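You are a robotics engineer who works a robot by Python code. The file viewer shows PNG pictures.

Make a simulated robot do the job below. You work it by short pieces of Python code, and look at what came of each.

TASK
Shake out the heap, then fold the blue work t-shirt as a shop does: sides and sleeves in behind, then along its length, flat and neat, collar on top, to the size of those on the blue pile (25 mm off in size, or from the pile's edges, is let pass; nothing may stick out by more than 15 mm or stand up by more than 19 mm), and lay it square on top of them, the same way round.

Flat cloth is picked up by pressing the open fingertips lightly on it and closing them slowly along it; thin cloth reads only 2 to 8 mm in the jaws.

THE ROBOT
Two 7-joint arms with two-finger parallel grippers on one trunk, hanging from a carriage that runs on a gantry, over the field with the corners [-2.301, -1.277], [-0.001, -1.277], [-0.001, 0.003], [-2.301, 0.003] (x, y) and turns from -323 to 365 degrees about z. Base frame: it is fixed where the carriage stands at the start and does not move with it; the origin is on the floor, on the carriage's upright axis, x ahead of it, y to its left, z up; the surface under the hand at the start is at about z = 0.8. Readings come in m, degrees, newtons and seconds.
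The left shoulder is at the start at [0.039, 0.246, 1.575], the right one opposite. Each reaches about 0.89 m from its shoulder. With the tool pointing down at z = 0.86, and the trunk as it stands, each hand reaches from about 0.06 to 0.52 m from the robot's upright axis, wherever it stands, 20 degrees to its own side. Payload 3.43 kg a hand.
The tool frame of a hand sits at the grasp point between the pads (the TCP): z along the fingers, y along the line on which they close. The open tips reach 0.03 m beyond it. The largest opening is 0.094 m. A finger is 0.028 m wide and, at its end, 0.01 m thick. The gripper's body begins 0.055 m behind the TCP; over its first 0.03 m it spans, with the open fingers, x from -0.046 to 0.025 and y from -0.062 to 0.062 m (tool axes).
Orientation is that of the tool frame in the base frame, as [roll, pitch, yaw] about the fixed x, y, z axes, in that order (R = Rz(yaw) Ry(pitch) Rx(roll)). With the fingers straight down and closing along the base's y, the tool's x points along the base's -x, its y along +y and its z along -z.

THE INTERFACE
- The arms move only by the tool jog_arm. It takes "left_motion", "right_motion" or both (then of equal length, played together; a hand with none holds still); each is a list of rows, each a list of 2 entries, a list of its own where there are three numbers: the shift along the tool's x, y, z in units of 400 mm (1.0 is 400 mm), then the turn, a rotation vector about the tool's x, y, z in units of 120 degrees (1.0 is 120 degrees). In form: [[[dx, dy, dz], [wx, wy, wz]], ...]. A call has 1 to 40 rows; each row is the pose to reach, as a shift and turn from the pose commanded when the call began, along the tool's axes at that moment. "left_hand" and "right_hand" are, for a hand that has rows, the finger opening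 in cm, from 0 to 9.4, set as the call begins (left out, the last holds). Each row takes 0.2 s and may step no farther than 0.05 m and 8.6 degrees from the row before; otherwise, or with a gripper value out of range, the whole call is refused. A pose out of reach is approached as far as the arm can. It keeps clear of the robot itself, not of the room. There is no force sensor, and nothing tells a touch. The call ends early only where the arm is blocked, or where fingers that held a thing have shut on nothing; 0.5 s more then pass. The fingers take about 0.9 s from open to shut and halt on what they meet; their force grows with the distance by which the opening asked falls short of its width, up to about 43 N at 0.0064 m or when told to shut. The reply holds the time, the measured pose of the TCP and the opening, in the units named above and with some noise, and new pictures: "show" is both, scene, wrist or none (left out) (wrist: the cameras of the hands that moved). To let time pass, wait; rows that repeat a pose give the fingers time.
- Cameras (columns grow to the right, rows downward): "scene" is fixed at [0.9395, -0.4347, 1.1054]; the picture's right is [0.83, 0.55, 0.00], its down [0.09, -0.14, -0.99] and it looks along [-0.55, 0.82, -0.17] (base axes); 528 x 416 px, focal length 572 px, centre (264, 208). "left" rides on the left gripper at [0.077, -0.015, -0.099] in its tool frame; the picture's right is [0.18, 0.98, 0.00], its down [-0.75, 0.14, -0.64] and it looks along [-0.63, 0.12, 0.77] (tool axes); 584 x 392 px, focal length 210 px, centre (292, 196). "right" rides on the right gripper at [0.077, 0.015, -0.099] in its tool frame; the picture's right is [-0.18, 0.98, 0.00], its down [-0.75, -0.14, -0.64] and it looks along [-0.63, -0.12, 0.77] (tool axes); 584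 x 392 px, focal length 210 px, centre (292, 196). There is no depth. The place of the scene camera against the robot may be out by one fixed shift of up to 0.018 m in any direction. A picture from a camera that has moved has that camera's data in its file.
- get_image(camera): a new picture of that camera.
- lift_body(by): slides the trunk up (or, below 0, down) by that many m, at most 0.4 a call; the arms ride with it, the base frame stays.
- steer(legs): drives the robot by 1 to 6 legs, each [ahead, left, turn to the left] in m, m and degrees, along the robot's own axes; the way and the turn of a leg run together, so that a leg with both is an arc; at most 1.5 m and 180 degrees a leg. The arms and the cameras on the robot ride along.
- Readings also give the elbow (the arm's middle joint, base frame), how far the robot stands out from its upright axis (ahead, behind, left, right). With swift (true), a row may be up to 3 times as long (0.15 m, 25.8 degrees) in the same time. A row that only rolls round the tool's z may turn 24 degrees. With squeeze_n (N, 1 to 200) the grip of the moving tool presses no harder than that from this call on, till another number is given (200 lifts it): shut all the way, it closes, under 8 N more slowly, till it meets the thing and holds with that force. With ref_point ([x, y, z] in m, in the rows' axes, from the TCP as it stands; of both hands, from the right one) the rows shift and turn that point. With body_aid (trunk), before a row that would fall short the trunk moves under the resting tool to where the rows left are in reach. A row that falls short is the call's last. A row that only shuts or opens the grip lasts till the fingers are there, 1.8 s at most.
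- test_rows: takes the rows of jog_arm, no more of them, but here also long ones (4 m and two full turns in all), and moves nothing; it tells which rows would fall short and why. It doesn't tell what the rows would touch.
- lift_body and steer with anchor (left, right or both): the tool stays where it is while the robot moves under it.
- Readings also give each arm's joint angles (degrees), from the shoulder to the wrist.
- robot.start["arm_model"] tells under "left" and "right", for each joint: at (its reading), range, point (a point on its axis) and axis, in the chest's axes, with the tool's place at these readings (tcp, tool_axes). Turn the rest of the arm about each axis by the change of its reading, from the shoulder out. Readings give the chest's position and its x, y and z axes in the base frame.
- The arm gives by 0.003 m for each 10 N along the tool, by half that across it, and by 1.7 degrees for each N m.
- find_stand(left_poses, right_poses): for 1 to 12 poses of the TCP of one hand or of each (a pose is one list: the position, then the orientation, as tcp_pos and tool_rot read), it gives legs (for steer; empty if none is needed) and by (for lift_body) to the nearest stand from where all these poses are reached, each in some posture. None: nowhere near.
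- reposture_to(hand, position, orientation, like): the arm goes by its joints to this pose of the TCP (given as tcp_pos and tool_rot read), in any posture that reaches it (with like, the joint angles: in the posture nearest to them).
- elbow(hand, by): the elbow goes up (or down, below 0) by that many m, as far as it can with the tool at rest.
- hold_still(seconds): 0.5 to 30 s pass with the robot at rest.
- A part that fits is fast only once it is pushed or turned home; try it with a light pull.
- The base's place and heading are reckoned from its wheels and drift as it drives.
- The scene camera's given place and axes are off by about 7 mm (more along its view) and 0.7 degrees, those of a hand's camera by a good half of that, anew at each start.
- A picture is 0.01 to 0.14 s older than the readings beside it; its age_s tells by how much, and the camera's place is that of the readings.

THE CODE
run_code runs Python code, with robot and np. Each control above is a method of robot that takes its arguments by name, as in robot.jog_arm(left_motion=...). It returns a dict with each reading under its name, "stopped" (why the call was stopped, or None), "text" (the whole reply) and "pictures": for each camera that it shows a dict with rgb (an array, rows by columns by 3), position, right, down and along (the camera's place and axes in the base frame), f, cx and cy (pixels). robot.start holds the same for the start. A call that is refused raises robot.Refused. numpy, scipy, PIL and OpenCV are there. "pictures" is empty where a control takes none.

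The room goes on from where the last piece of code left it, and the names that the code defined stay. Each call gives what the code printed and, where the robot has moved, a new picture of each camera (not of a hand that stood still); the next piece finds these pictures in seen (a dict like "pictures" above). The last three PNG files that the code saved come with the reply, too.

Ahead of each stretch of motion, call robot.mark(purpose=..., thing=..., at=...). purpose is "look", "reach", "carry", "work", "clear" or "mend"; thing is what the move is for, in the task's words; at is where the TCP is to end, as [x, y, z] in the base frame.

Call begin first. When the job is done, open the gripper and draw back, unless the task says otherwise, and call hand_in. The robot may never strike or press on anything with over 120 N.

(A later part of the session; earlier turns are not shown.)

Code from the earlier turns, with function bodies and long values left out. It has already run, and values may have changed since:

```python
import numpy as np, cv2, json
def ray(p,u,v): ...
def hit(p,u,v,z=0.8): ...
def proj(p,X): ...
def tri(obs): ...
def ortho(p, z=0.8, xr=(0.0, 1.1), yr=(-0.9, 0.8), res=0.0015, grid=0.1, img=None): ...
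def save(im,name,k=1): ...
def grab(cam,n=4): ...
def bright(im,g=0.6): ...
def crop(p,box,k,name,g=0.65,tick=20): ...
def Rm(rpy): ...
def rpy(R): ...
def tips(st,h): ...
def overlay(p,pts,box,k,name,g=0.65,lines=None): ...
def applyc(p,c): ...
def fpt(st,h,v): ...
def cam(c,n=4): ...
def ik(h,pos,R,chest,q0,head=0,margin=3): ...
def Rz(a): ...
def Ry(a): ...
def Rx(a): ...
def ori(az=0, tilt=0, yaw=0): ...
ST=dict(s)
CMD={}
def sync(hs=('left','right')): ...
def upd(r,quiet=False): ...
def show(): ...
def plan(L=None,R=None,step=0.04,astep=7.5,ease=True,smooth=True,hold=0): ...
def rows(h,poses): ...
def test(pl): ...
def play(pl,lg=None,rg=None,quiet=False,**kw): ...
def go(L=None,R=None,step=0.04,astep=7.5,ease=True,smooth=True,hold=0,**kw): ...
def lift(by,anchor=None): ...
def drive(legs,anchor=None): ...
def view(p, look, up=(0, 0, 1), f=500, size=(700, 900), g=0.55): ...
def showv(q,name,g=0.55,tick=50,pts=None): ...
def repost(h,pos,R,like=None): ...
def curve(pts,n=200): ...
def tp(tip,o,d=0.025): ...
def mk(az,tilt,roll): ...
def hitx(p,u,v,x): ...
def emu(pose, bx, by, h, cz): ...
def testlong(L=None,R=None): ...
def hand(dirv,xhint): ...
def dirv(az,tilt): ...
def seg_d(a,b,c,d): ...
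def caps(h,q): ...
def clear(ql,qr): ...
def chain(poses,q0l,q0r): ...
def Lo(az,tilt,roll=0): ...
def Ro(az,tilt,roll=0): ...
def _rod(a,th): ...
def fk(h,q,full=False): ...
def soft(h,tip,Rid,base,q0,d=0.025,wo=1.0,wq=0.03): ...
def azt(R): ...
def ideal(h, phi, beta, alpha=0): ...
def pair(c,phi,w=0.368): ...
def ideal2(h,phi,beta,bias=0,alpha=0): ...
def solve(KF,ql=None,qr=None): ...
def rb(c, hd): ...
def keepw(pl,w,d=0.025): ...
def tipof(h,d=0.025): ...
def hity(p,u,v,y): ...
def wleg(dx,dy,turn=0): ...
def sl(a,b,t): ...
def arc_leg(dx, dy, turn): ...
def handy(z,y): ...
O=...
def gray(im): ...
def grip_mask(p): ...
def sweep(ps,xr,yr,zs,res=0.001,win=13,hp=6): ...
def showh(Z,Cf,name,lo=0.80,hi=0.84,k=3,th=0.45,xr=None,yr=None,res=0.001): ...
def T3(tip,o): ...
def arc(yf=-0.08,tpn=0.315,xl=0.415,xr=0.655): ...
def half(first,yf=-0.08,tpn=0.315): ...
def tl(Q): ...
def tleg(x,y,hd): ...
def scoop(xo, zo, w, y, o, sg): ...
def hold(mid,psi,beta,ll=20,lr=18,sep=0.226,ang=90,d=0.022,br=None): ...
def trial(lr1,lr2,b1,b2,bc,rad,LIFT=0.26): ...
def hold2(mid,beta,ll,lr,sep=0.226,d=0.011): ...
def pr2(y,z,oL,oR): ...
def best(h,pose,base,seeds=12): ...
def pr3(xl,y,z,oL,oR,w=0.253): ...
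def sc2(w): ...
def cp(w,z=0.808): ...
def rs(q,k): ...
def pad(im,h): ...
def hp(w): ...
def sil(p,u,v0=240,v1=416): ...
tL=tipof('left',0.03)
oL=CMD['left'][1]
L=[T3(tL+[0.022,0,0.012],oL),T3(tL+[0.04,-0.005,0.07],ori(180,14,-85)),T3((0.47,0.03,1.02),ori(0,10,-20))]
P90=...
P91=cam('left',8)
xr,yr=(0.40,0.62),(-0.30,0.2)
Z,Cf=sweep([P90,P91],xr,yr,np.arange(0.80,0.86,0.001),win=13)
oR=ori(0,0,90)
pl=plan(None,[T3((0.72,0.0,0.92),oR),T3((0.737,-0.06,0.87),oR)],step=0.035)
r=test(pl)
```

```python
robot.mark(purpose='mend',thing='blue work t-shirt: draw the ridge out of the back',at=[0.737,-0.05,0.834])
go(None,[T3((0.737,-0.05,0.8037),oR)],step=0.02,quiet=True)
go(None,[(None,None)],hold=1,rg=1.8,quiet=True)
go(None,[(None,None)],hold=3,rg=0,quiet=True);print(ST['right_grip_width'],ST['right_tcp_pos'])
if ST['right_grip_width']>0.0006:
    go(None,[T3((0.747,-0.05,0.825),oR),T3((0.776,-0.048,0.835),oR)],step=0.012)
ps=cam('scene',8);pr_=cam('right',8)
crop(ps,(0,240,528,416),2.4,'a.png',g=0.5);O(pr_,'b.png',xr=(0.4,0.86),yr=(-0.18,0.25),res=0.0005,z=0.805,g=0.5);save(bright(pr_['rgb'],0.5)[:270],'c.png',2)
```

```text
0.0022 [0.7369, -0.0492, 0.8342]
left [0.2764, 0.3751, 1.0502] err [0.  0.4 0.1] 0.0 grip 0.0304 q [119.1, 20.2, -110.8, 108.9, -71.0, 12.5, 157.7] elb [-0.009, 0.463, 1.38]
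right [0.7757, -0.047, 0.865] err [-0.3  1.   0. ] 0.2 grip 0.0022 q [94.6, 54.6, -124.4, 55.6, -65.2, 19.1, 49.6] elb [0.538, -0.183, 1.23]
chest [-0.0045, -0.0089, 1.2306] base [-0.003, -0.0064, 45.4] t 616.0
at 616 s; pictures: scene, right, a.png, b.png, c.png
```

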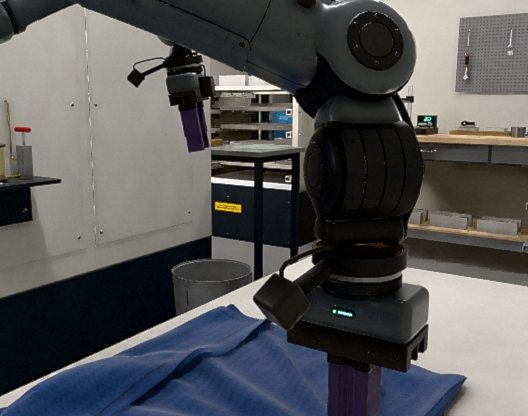

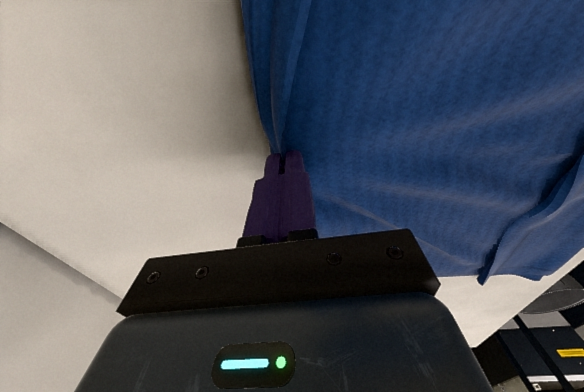

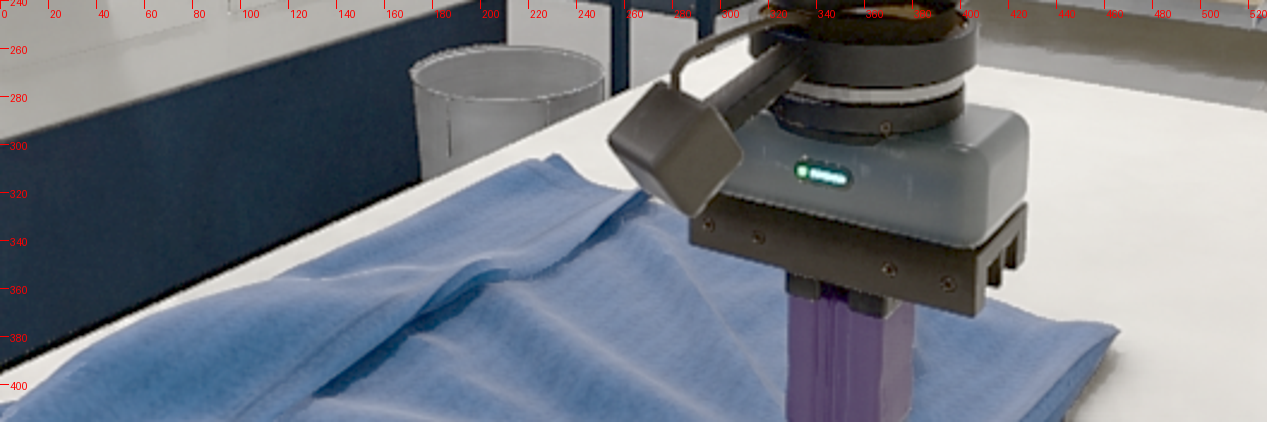

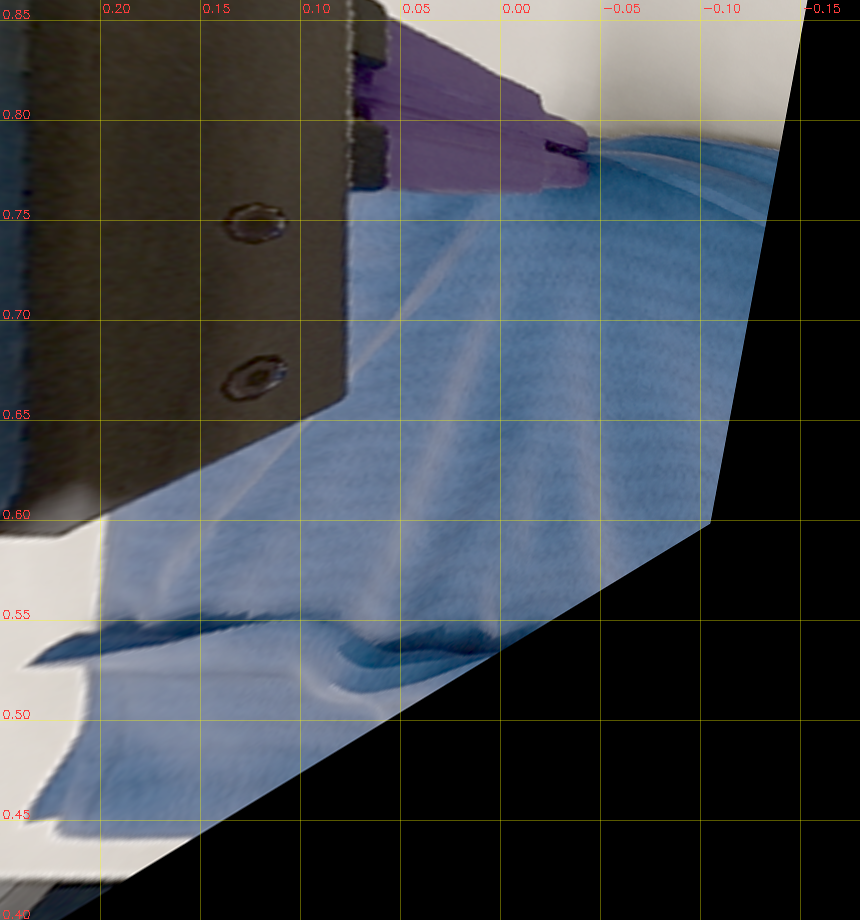

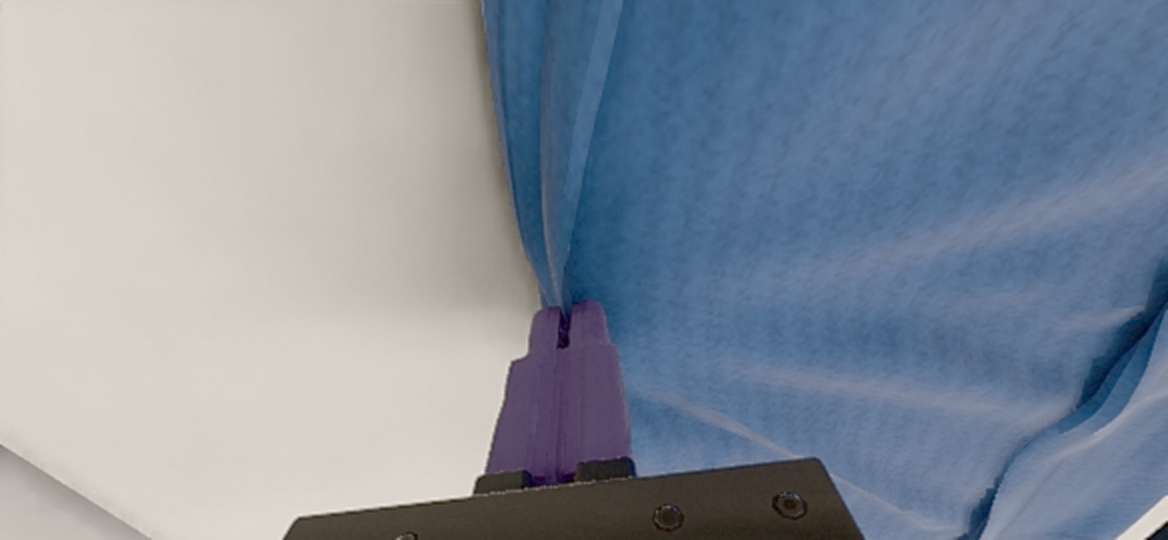

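```python
pl=plan(None,[T3((0.779,-0.048,0.812),oR)],step=0.015)
play(pl,quiet=True)
go(None,[(None,None)],hold=2,rg=3.0,quiet=True)
robot.mark(purpose='reach',thing='blue work t-shirt: near fold',at=[0.48,-0.06,0.92])
pl=plan(None,[T3((0.78,-0.05,0.86),oR),T3((0.66,-0.09,0.95),oR),T3((0.55,-0.11,0.97),ori(0,3,90))],step=0.04);r=test(pl)
if 'every row' in r['text']:
    play(pl);P93=cam('right',8)
    pl=plan(None,[T3((0.485,-0.09,0.93),ori(0,5,90))],step=0.04);r=test(pl)
    if 'every row' in r['text']: play(pl)
    P94=cam('right',8)
    xr,yr=(0.42,0.66),(-0.20,0.12)
    Z,Cf=sweep([P93,P94],xr,yr,np.arange(0.80,0.86,0.001),win=13)
    showh(Z,Cf,'a.png',hi=0.85,k=4,th=0.35)
    O(P94,'b.png',xr=xr,yr=yr,res=0.001/4,z=0.815,g=0.5);save(bright(P93['rgb'],0.5)[:270],'c.png',2)
```

```text
10 rows: right hand would fall short: row 8, 9, 10 (row 8: joint 3, 5 at its end (1 is at the shoulder); short by 0.034 m and 1.0 degrees; another posture of the arm reaches the last pose; with body_aid the robot looks for a place from which the rows are in reach)
at 618 s; pictures: scene, right
```

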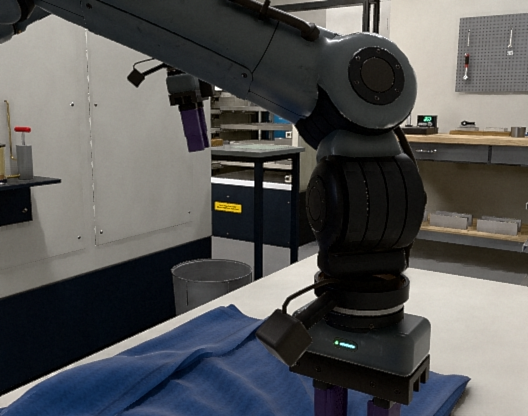

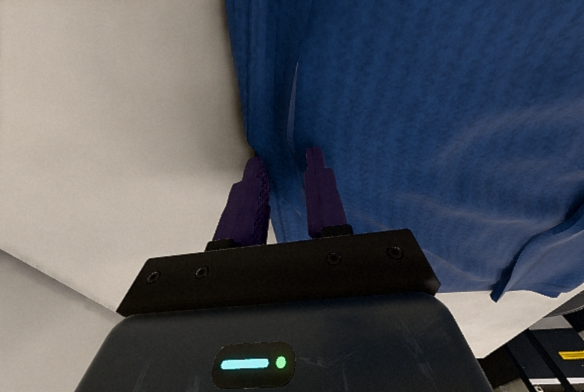

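```python
for az,tb in ((45,12),(60,18),(75,22),(80,28)):
    o=ori(az,tb,90)
    pl=plan(None,[T3((0.78,-0.05,0.86),oR),T3((0.66,-0.06,0.92),ori(az,tb*0.6,90)),T3((0.56,-0.06,0.93),o),T3((0.485,-0.04,0.90),o),T3((0.47,-0.02,0.806),o),T3((0.435,-0.02,0.82),o)],step=0.04);print(az,tb);r=test(pl)
```

```text
45 12
14 rows: every row is in reach
60 18
14 rows: every row is in reach
75 22
14 rows: every row is in reach
80 28
14 rows: every row is in reach
at 618 s; pictures: scene
```

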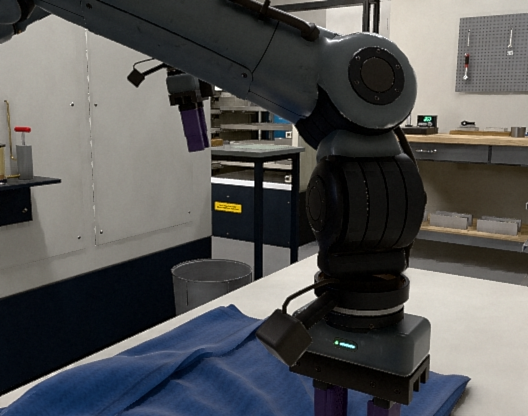

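```python
o=ori(45,12,90)
go(None,[T3((0.78,-0.05,0.86),oR),T3((0.66,-0.06,0.92),ori(45,7,90)),T3((0.56,-0.06,0.93),o)],step=0.04,quiet=True);P93=cam('right',8)
go(None,[T3((0.49,-0.045,0.905),o)],step=0.04);P94=cam('right',8)
xr,yr=(0.42,0.66),(-0.18,0.12)
Z,Cf=sweep([P93,P94],xr,yr,np.arange(0.80,0.86,0.001),win=13)
showh(Z,Cf,'a.png',hi=0.85,k=4,th=0.35)
O(P94,'b.png',xr=xr,yr=yr,res=0.001/4,z=0.815,g=0.5);save(bright(P93['rgb'],0.5)[:300],'c.png',2)
```

```text
left [0.2767, 0.3752, 1.0503] err [0.3 0.5 0.2] 0.1 grip 0.0304 q [119.1, 20.2, -110.8, 108.9, -71.0, 12.5, 157.7] elb [-0.009, 0.463, 1.38]
right [0.4855, -0.0486, 0.9341] err [-0.1  0.8 -0.2] 0.2 grip 0.0304 q [105.1, 89.9, -113.2, 139.7, -76.7, -15.4, 93.1] elb [0.461, -0.37, 1.226]
chest [-0.0043, -0.0087, 1.2306] base [-0.003, -0.0064, 45.4] t 621.6
at 622 s; pictures: scene, right, a.png, b.png, c.png
```

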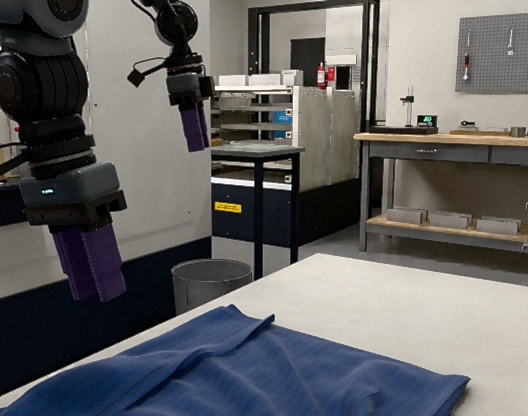

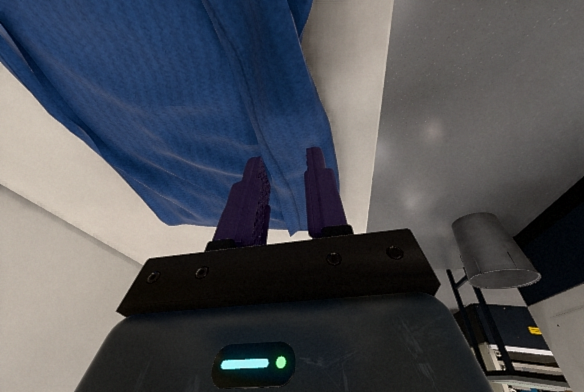

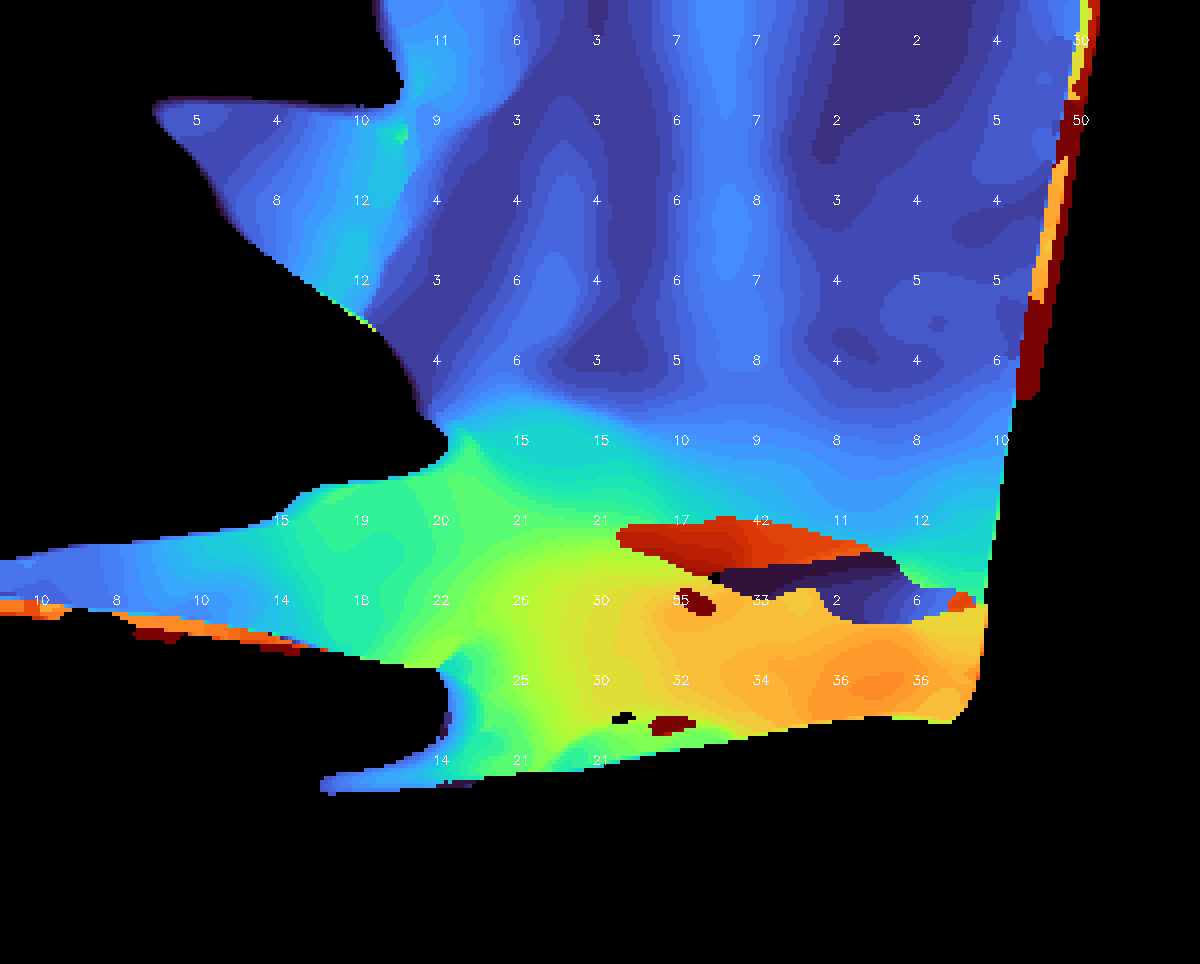

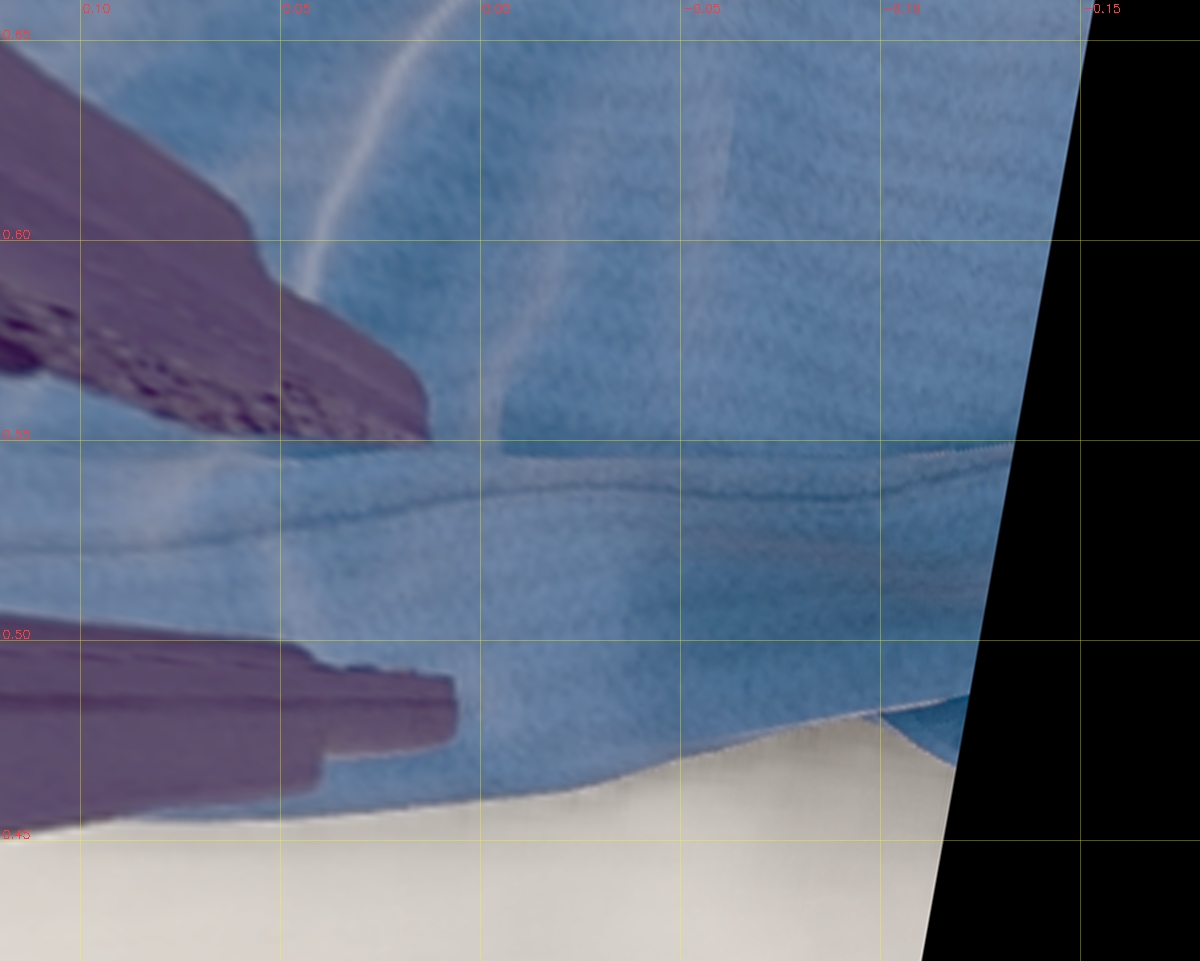

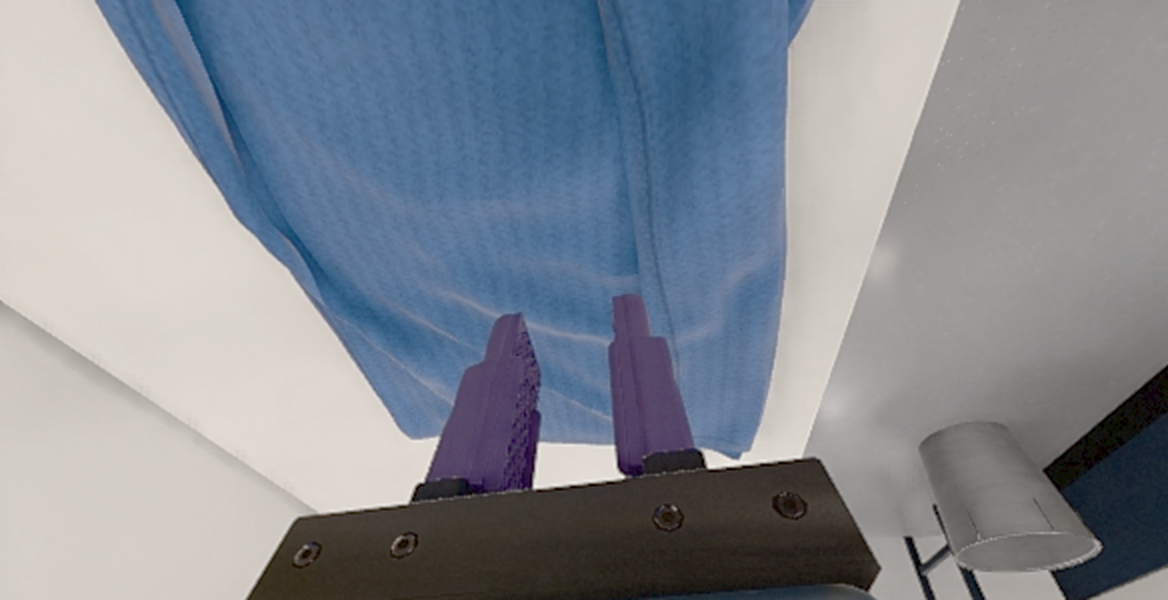

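```python
robot.mark(purpose='mend',thing='blue work t-shirt: tug the near fold straight',at=[0.476,-0.08,0.835])
o=ori(35,12,90)
def npn(w,xc=0.479): return T3((xc,-0.072,0.8045+w/2*np.sin(np.radians(10))),o)
pl=plan(None,[T3((0.478,-0.07,0.85),o),npn(0.044),npn(0.004),T3((0.45,-0.072,0.814),o)],step=0.02);r=test(pl)
if 'every row' in r['text']:
    go(None,[T3((0.478,-0.07,0.85),o),npn(0.044)],step=0.02,rg=4.4,quiet=True)
    go(None,[npn(0.022)],hold=1,rg=2.2,quiet=True)
    go(None,[npn(0.004)],hold=3,rg=0,quiet=True);print(ST['right_grip_width'],ST['right_tcp_pos'])
    go(None,[T3((0.472,-0.072,0.815),o),T3((0.45,-0.072,0.814),o)],step=0.012)
    ps=cam('scene',8);pr_=cam('right',8)
    crop(ps,(0,240,528,416),2.4,'a.png',g=0.5);O(pr_,'b.png',xr=(0.4,0.7),yr=(-0.2,0.2),res=0.0004,z=0.81,g=0.5);save(bright(pr_['rgb'],0.5)[:270],'c.png',2)
```

```text
8 rows: every row is in reach
0.0055 [0.4756, -0.0748, 0.837]
left [0.2766, 0.3752, 1.0503] err [0.2 0.5 0.2] 0.1 grip 0.0304 q [119.1, 20.3, -110.8, 108.9, -71.0, 12.5, 157.7] elb [-0.009, 0.464, 1.38]
right [0.4456, -0.0755, 0.8438] err [0.7 0.1 0.5] 0.2 grip 0.0035 q [89.5, 89.3, -122.4, 138.9, -58.6, -33.8, 85.8] elb [0.46, -0.371, 1.214]
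chest [-0.0043, -0.0089, 1.2306] base [-0.003, -0.0064, 45.4] t 627.1
at 627 s; pictures: scene, right, a.png, b.png, c.png
```

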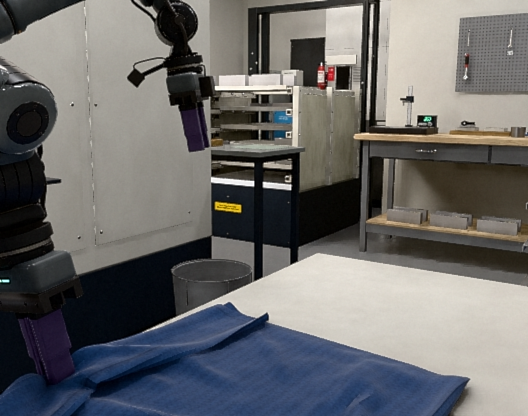

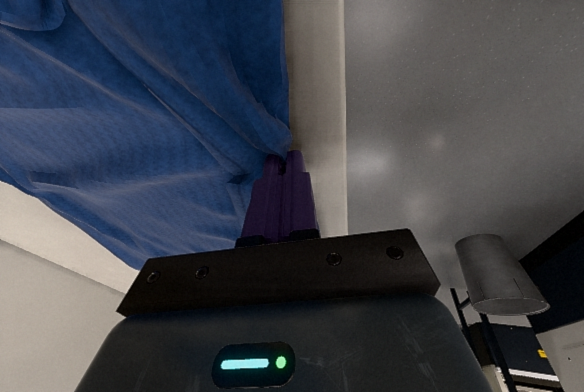

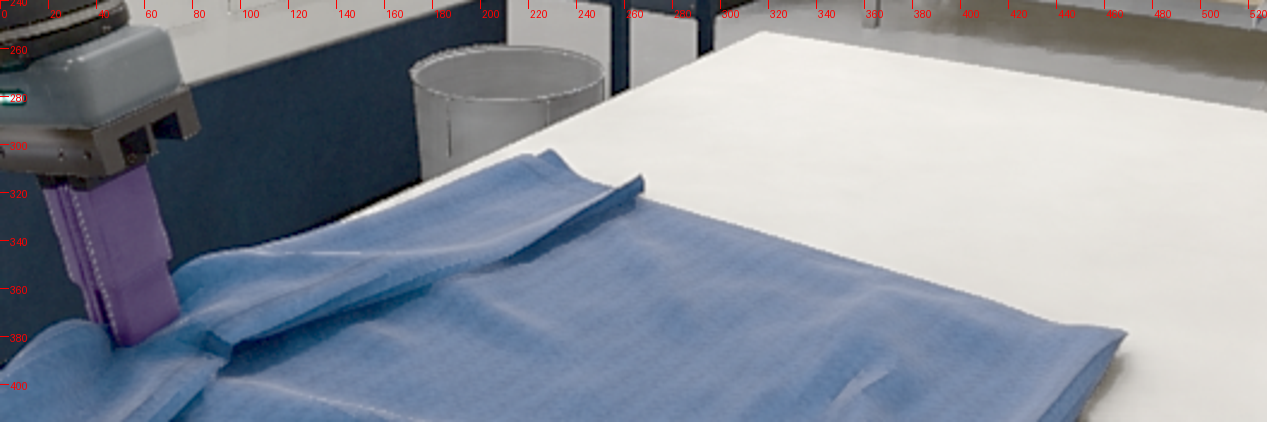

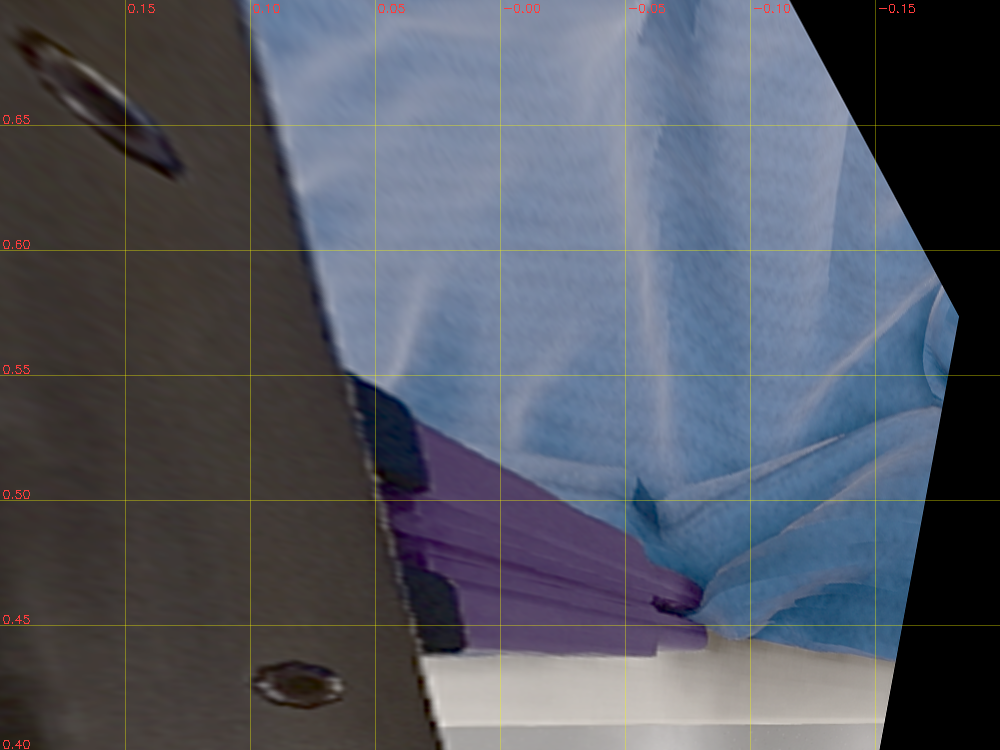

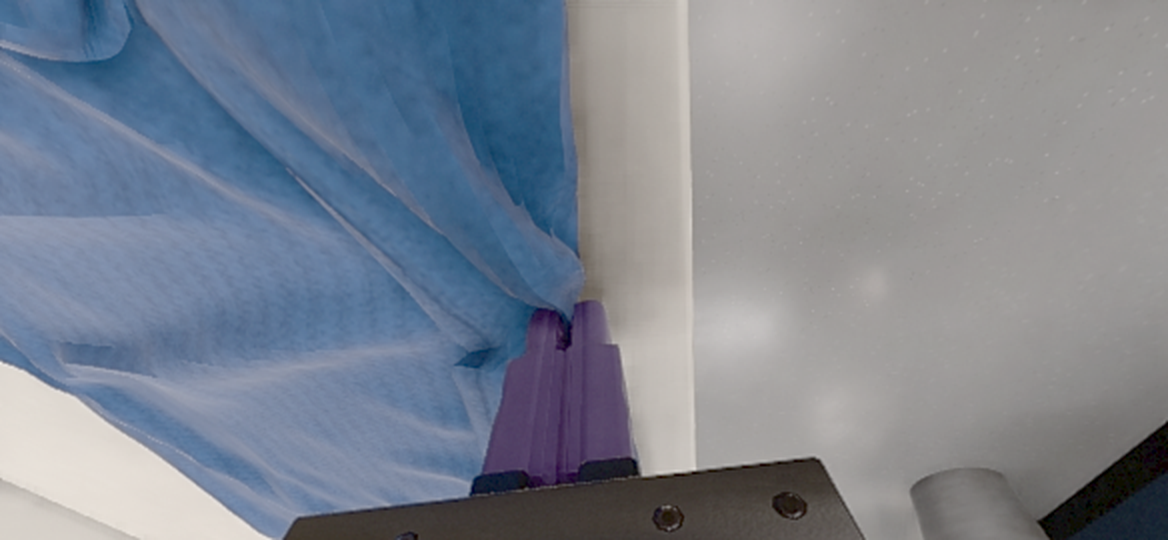

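```python
robot.mark(purpose='clear',thing='blue work t-shirt',at=[0.58,-0.16,0.96])
go(None,[(None,None)],hold=2,rg=3.4,quiet=True)
pl=plan(None,[T3((0.45,-0.075,0.86),o),T3((0.50,-0.10,0.92),ori(35,14,90))],step=0.035);r=test(pl)
if 'every row' in r['text']:
    play(pl,quiet=True);P95=cam('right',8)
    pl=plan(None,[T3((0.58,-0.13,0.93),ori(30,12,90))],step=0.035);r=test(pl)
    if 'every row' in r['text']: play(pl)
    P96=cam('right',8);ps=cam('scene',8)
    xr,yr=(0.42,0.66),(-0.22,0.08)
    Z,Cf=sweep([P95,P96],xr,yr,np.arange(0.80,0.86,0.001),win=13)
    showh(Z,Cf,'a.png',hi=0.85,k=4,th=0.35)
    O(P95,'b.png',xr=(0.4,0.85),yr=(-0.25,0.25),res=0.0005,z=0.81,g=0.5);crop(ps,(0,240,528,416),2.4,'c.png',g=0.5)
```

```text
5 rows: right hand would fall short: row 2, 3 (row 2: joint 4 at its end (1 is at the shoulder); short by 0.007 m and 0.0 degrees; another posture of the arm reaches the last pose; with body_aid the robot looks for a place from which the rows are in reach)
at 628 s; pictures: scene, right
```

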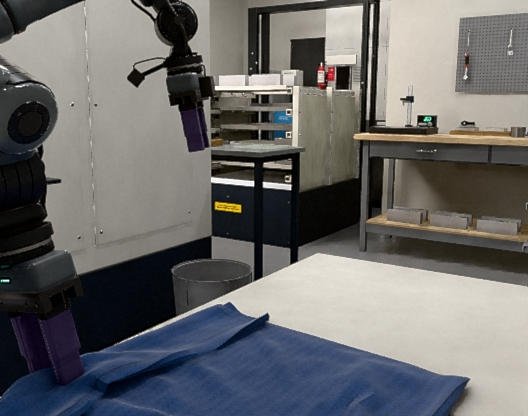

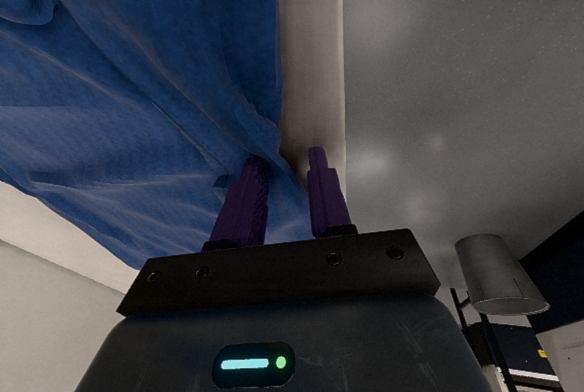

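```python
pl=plan(None,[T3((0.455,-0.072,0.85),ori(45,6,90)),T3((0.515,-0.085,0.905),ori(50,11,90))],step=0.035);r=test(pl)
if 'every row' in r['text']:
    play(pl,quiet=True);P95=cam('right',8)
    pl=plan(None,[T3((0.59,-0.125,0.925),ori(40,12,90))],step=0.035);r=test(pl)
    if 'every row' in r['text']: play(pl)
    P96=cam('right',8);ps=cam('scene',8)
    xr,yr=(0.42,0.66),(-0.22,0.08)
    Z,Cf=sweep([P95,P96],xr,yr,np.arange(0.80,0.86,0.001),win=13)
    showh(Z,Cf,'a.png',hi=0.85,k=4,th=0.35)
    O(P95,'b.png',xr=(0.4,0.85),yr=(-0.25,0.25),res=0.0005,z=0.81,g=0.5);crop(ps,(0,240,528,416),2.4,'c.png',g=0.5)
```

```text
5 rows: every row is in reach
4 rows: every row is in reach
left [0.2765, 0.3752, 1.0503] err [0.1 0.5 0.2] 0.1 grip 0.0304 q [119.1, 20.3, -110.8, 108.9, -71.0, 12.5, 157.7] elb [-0.009, 0.464, 1.381]
right [0.5854, -0.1284, 0.954] err [ 0.2  0.6 -0.3] 0.3 grip 0.0334 q [95.1, 101.2, -97.1, 123.1, -78.1, -7.2, 65.9] elb [0.414, -0.417, 1.224]
chest [-0.0044, -0.0088, 1.2308] base [-0.003, -0.0064, 45.4] t 631.1
at 631 s; pictures: scene, right, a.png, b.png, c.png
```

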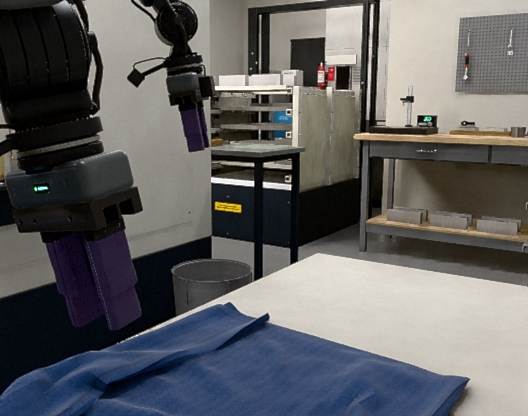

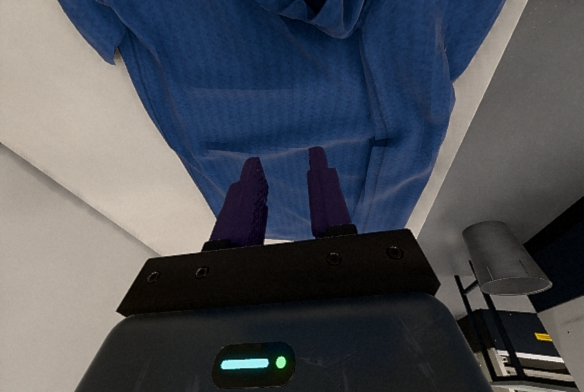

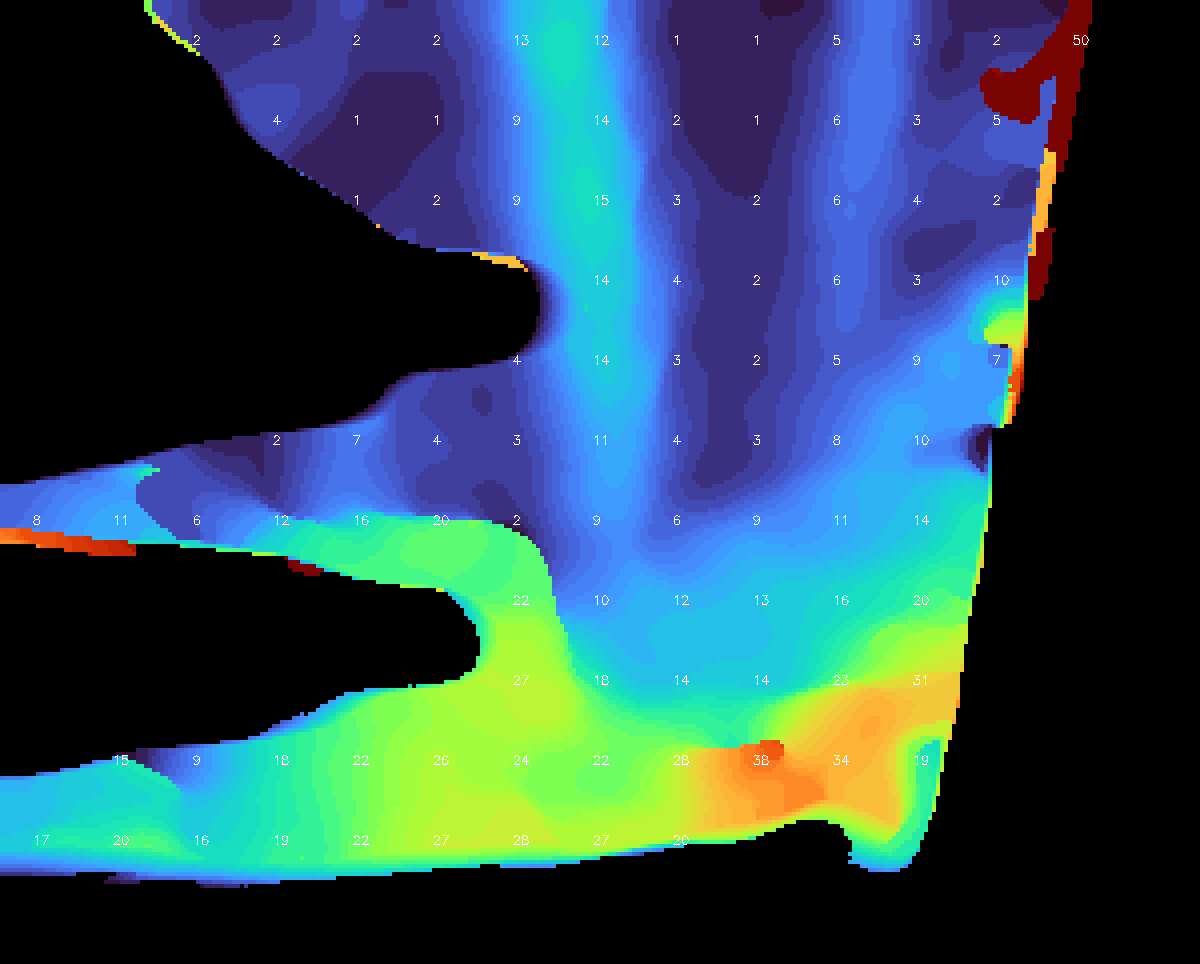

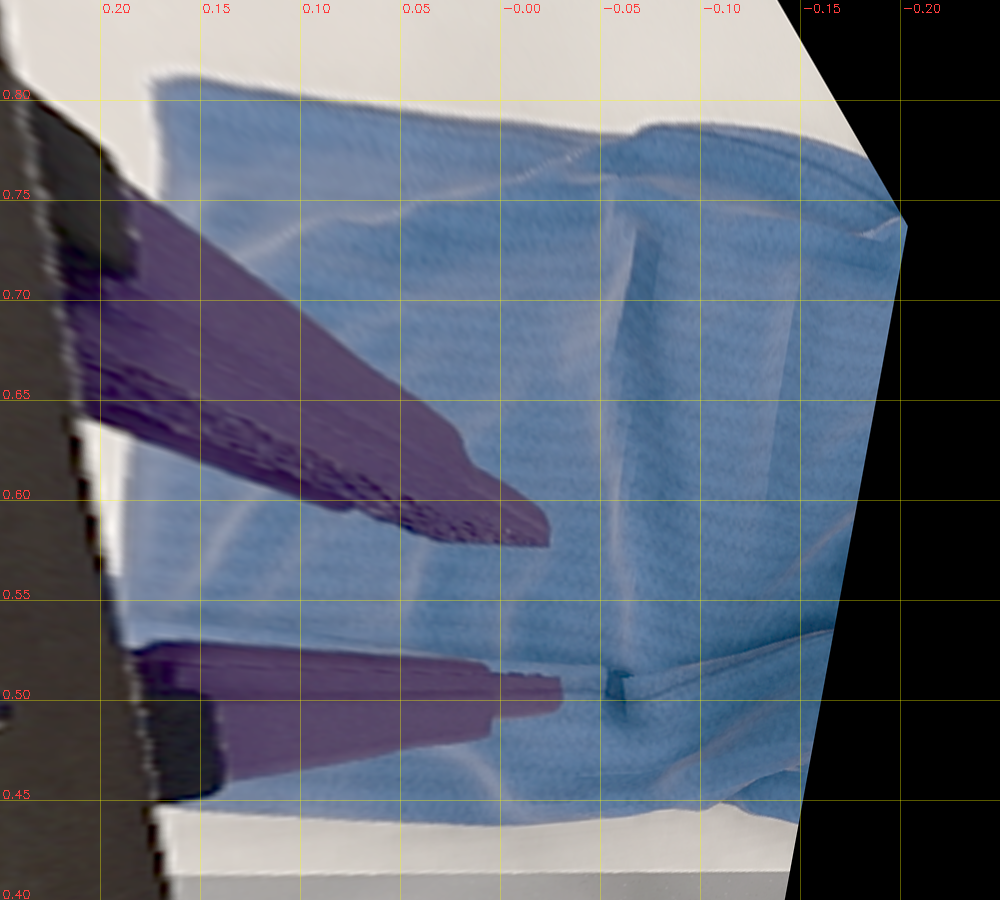

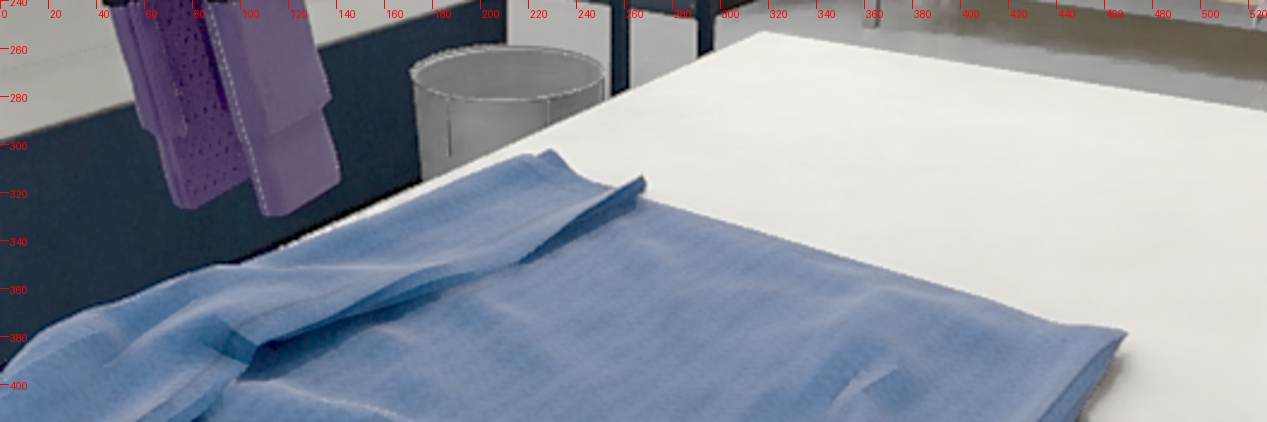

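```python
robot.mark(purpose='mend',thing='blue work t-shirt: edge of the near flap',at=[0.505,-0.08,0.838])
o=ori(90,10,90)
def ep(w): return T3((0.503,-0.078,0.8085),o)
lf=[T3((0.495,-0.078,0.85),o),T3((0.475,-0.078,0.892),ori(80,12,90)),T3((0.535,-0.078,0.822),o)]
pl=plan(None,[T3((0.51,-0.08,0.85),o),ep(0.04)]+lf,step=0.025);r=test(pl)
if 'every row' in r['text']:
    go(None,[T3((0.51,-0.08,0.85),o),ep(0.04)],step=0.025,rg=4.2,quiet=True)
    go(None,[(None,None)],hold=1,rg=2.0,quiet=True)
    go(None,[(None,None)],hold=3,rg=0,quiet=True);print(ST['right_grip_width'],ST['right_tcp_pos'])
    go(None,lf[:2],step=0.015)
    ps=cam('scene',8);pr_=cam('right',8)
    crop(ps,(0,240,528,416),2.4,'a.png',g=0.5);save(bright(pr_['rgb'],0.5)[:270],'c.png',2)
```

```text
15 rows: every row is in reach
0.004 [0.503, -0.083, 0.8383]
left [0.2765, 0.3751, 1.0502] err [0.1 0.4 0.1] 0.1 grip 0.0304 q [119.1, 20.3, -110.8, 108.9, -71.0, 12.5, 157.7] elb [-0.0091, 0.464, 1.38]
right [0.4743, -0.0839, 0.9215] err [0.4 0.2 0.2] 0.3 grip 0.0037 q [92.3, 100.5, -103.3, 138.6, -71.1, -8.9, 81.1] elb [0.417, -0.415, 1.222]
chest [-0.0044, -0.0089, 1.2307] base [-0.003, -0.0064, 45.4] t 642.8
at 643 s; pictures: scene, right, a.png, c.png
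```

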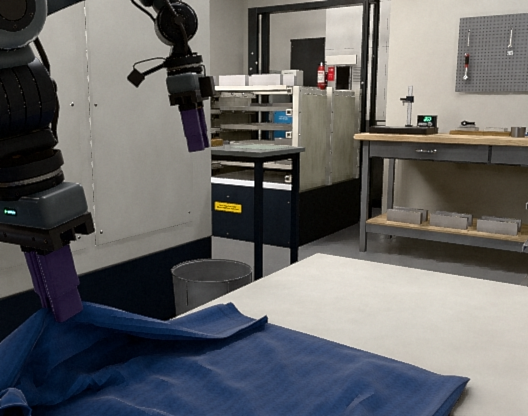

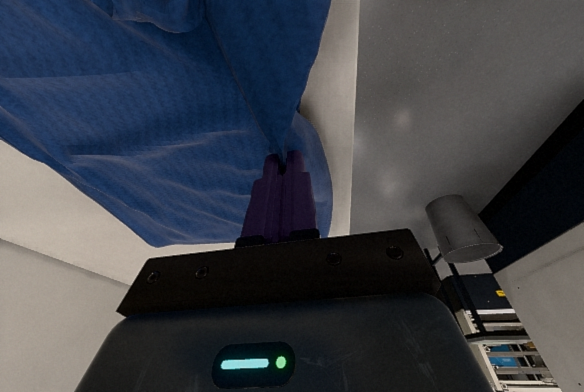

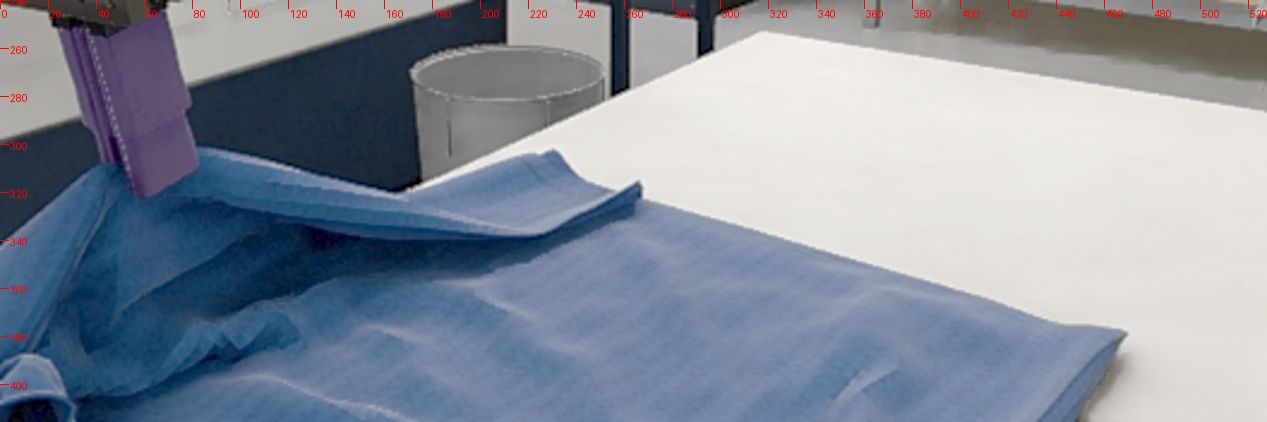

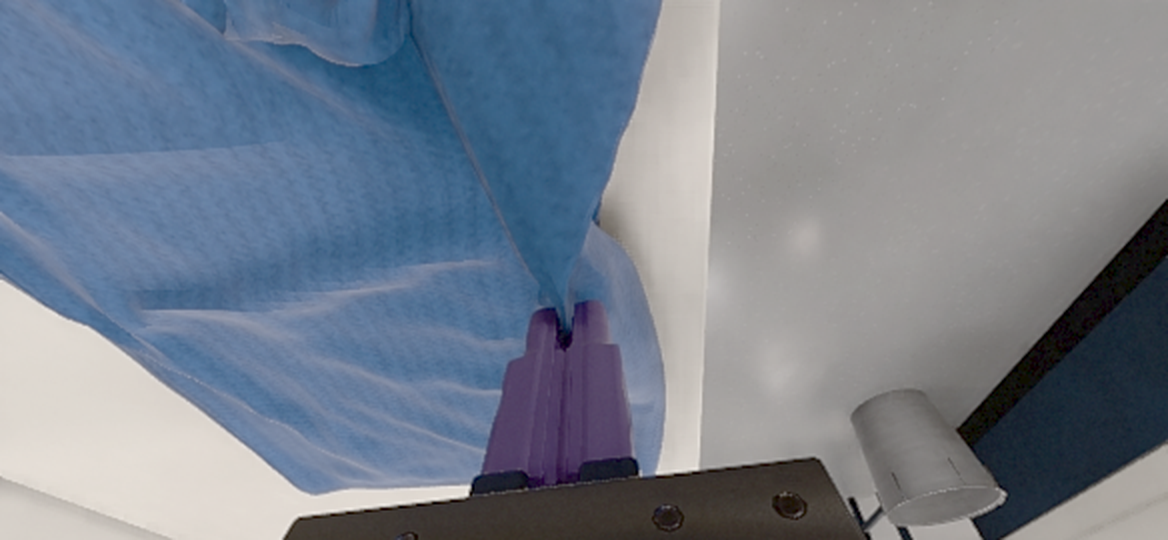

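```python
ps=cam('scene',16)
crop(ps,(0,290,200,416),6.5,'a.png',g=0.42)
for u,v in ((20,390),(60,385),(90,372),(118,372),(140,357)): print(hit(ps,u,v,0.82))
pl_=cam('left',8);V=view(pl_,(0.48,-0.05,0.83),f=1300,size=(900,700));showv(V,'b.png',g=0.45)
```

```text
[ 0.451 -0.116  0.82 ]
[ 0.475 -0.088  0.82 ]
[ 0.478 -0.052  0.82 ]
[ 0.503 -0.035  0.82 ]
[0.495 0.004 0.82 ]
at 643 s; pictures: a.png, b.png
```

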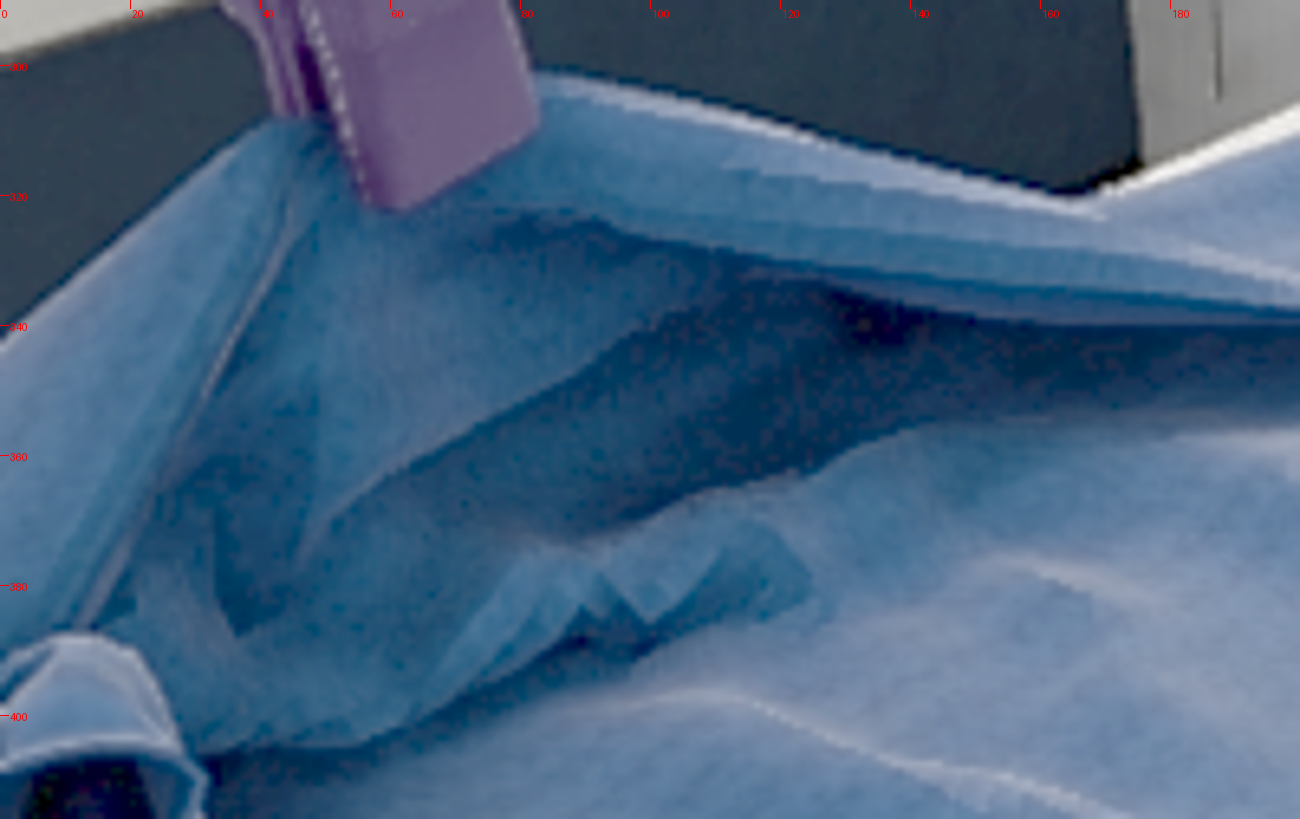

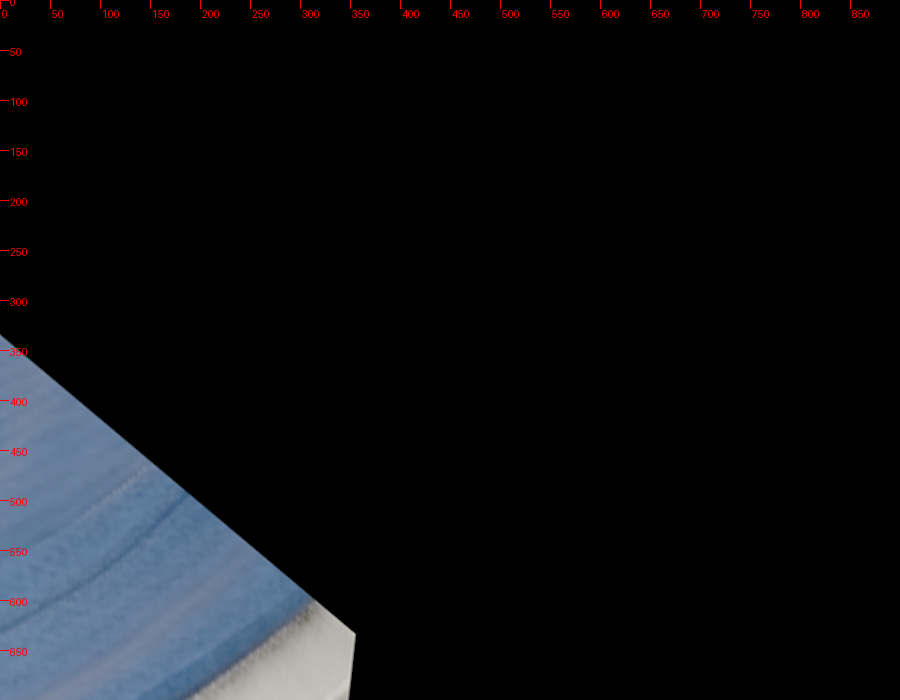

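```python
pl=plan(None,[T3((0.478,-0.078,0.915),ori(80,14,90)),T3((0.482,-0.078,0.945),ori(80,18,90))],step=0.015);r=test(pl)
if 'every row' in r['text']:
    play(pl)
    ps=cam('scene',16);pr_=cam('right',8)
    crop(ps,(0,230,280,416),4.6,'a.png',g=0.42);save(bright(pr_['rgb'],0.5)[:270],'c.png',2)
```

```text
5 rows: every row is in reach
left [0.2765, 0.3752, 1.0502] err [0.1 0.5 0.1] 0.1 grip 0.0304 q [119.1, 20.3, -110.8, 108.9, -71.0, 12.5, 157.7] elb [-0.0091, 0.464, 1.38]
right [0.4807, -0.0868, 0.9737] err [0.3 0.3 0.2] 0.2 grip 0.0037 q [95.9, 108.1, -95.1, 141.7, -73.7, -0.5, 78.8] elb [0.381, -0.441, 1.22]
chest [-0.0044, -0.0088, 1.2307] base [-0.003, -0.0064, 45.4] t 644.6
at 645 s; pictures: scene, right, a.png, c.png
```

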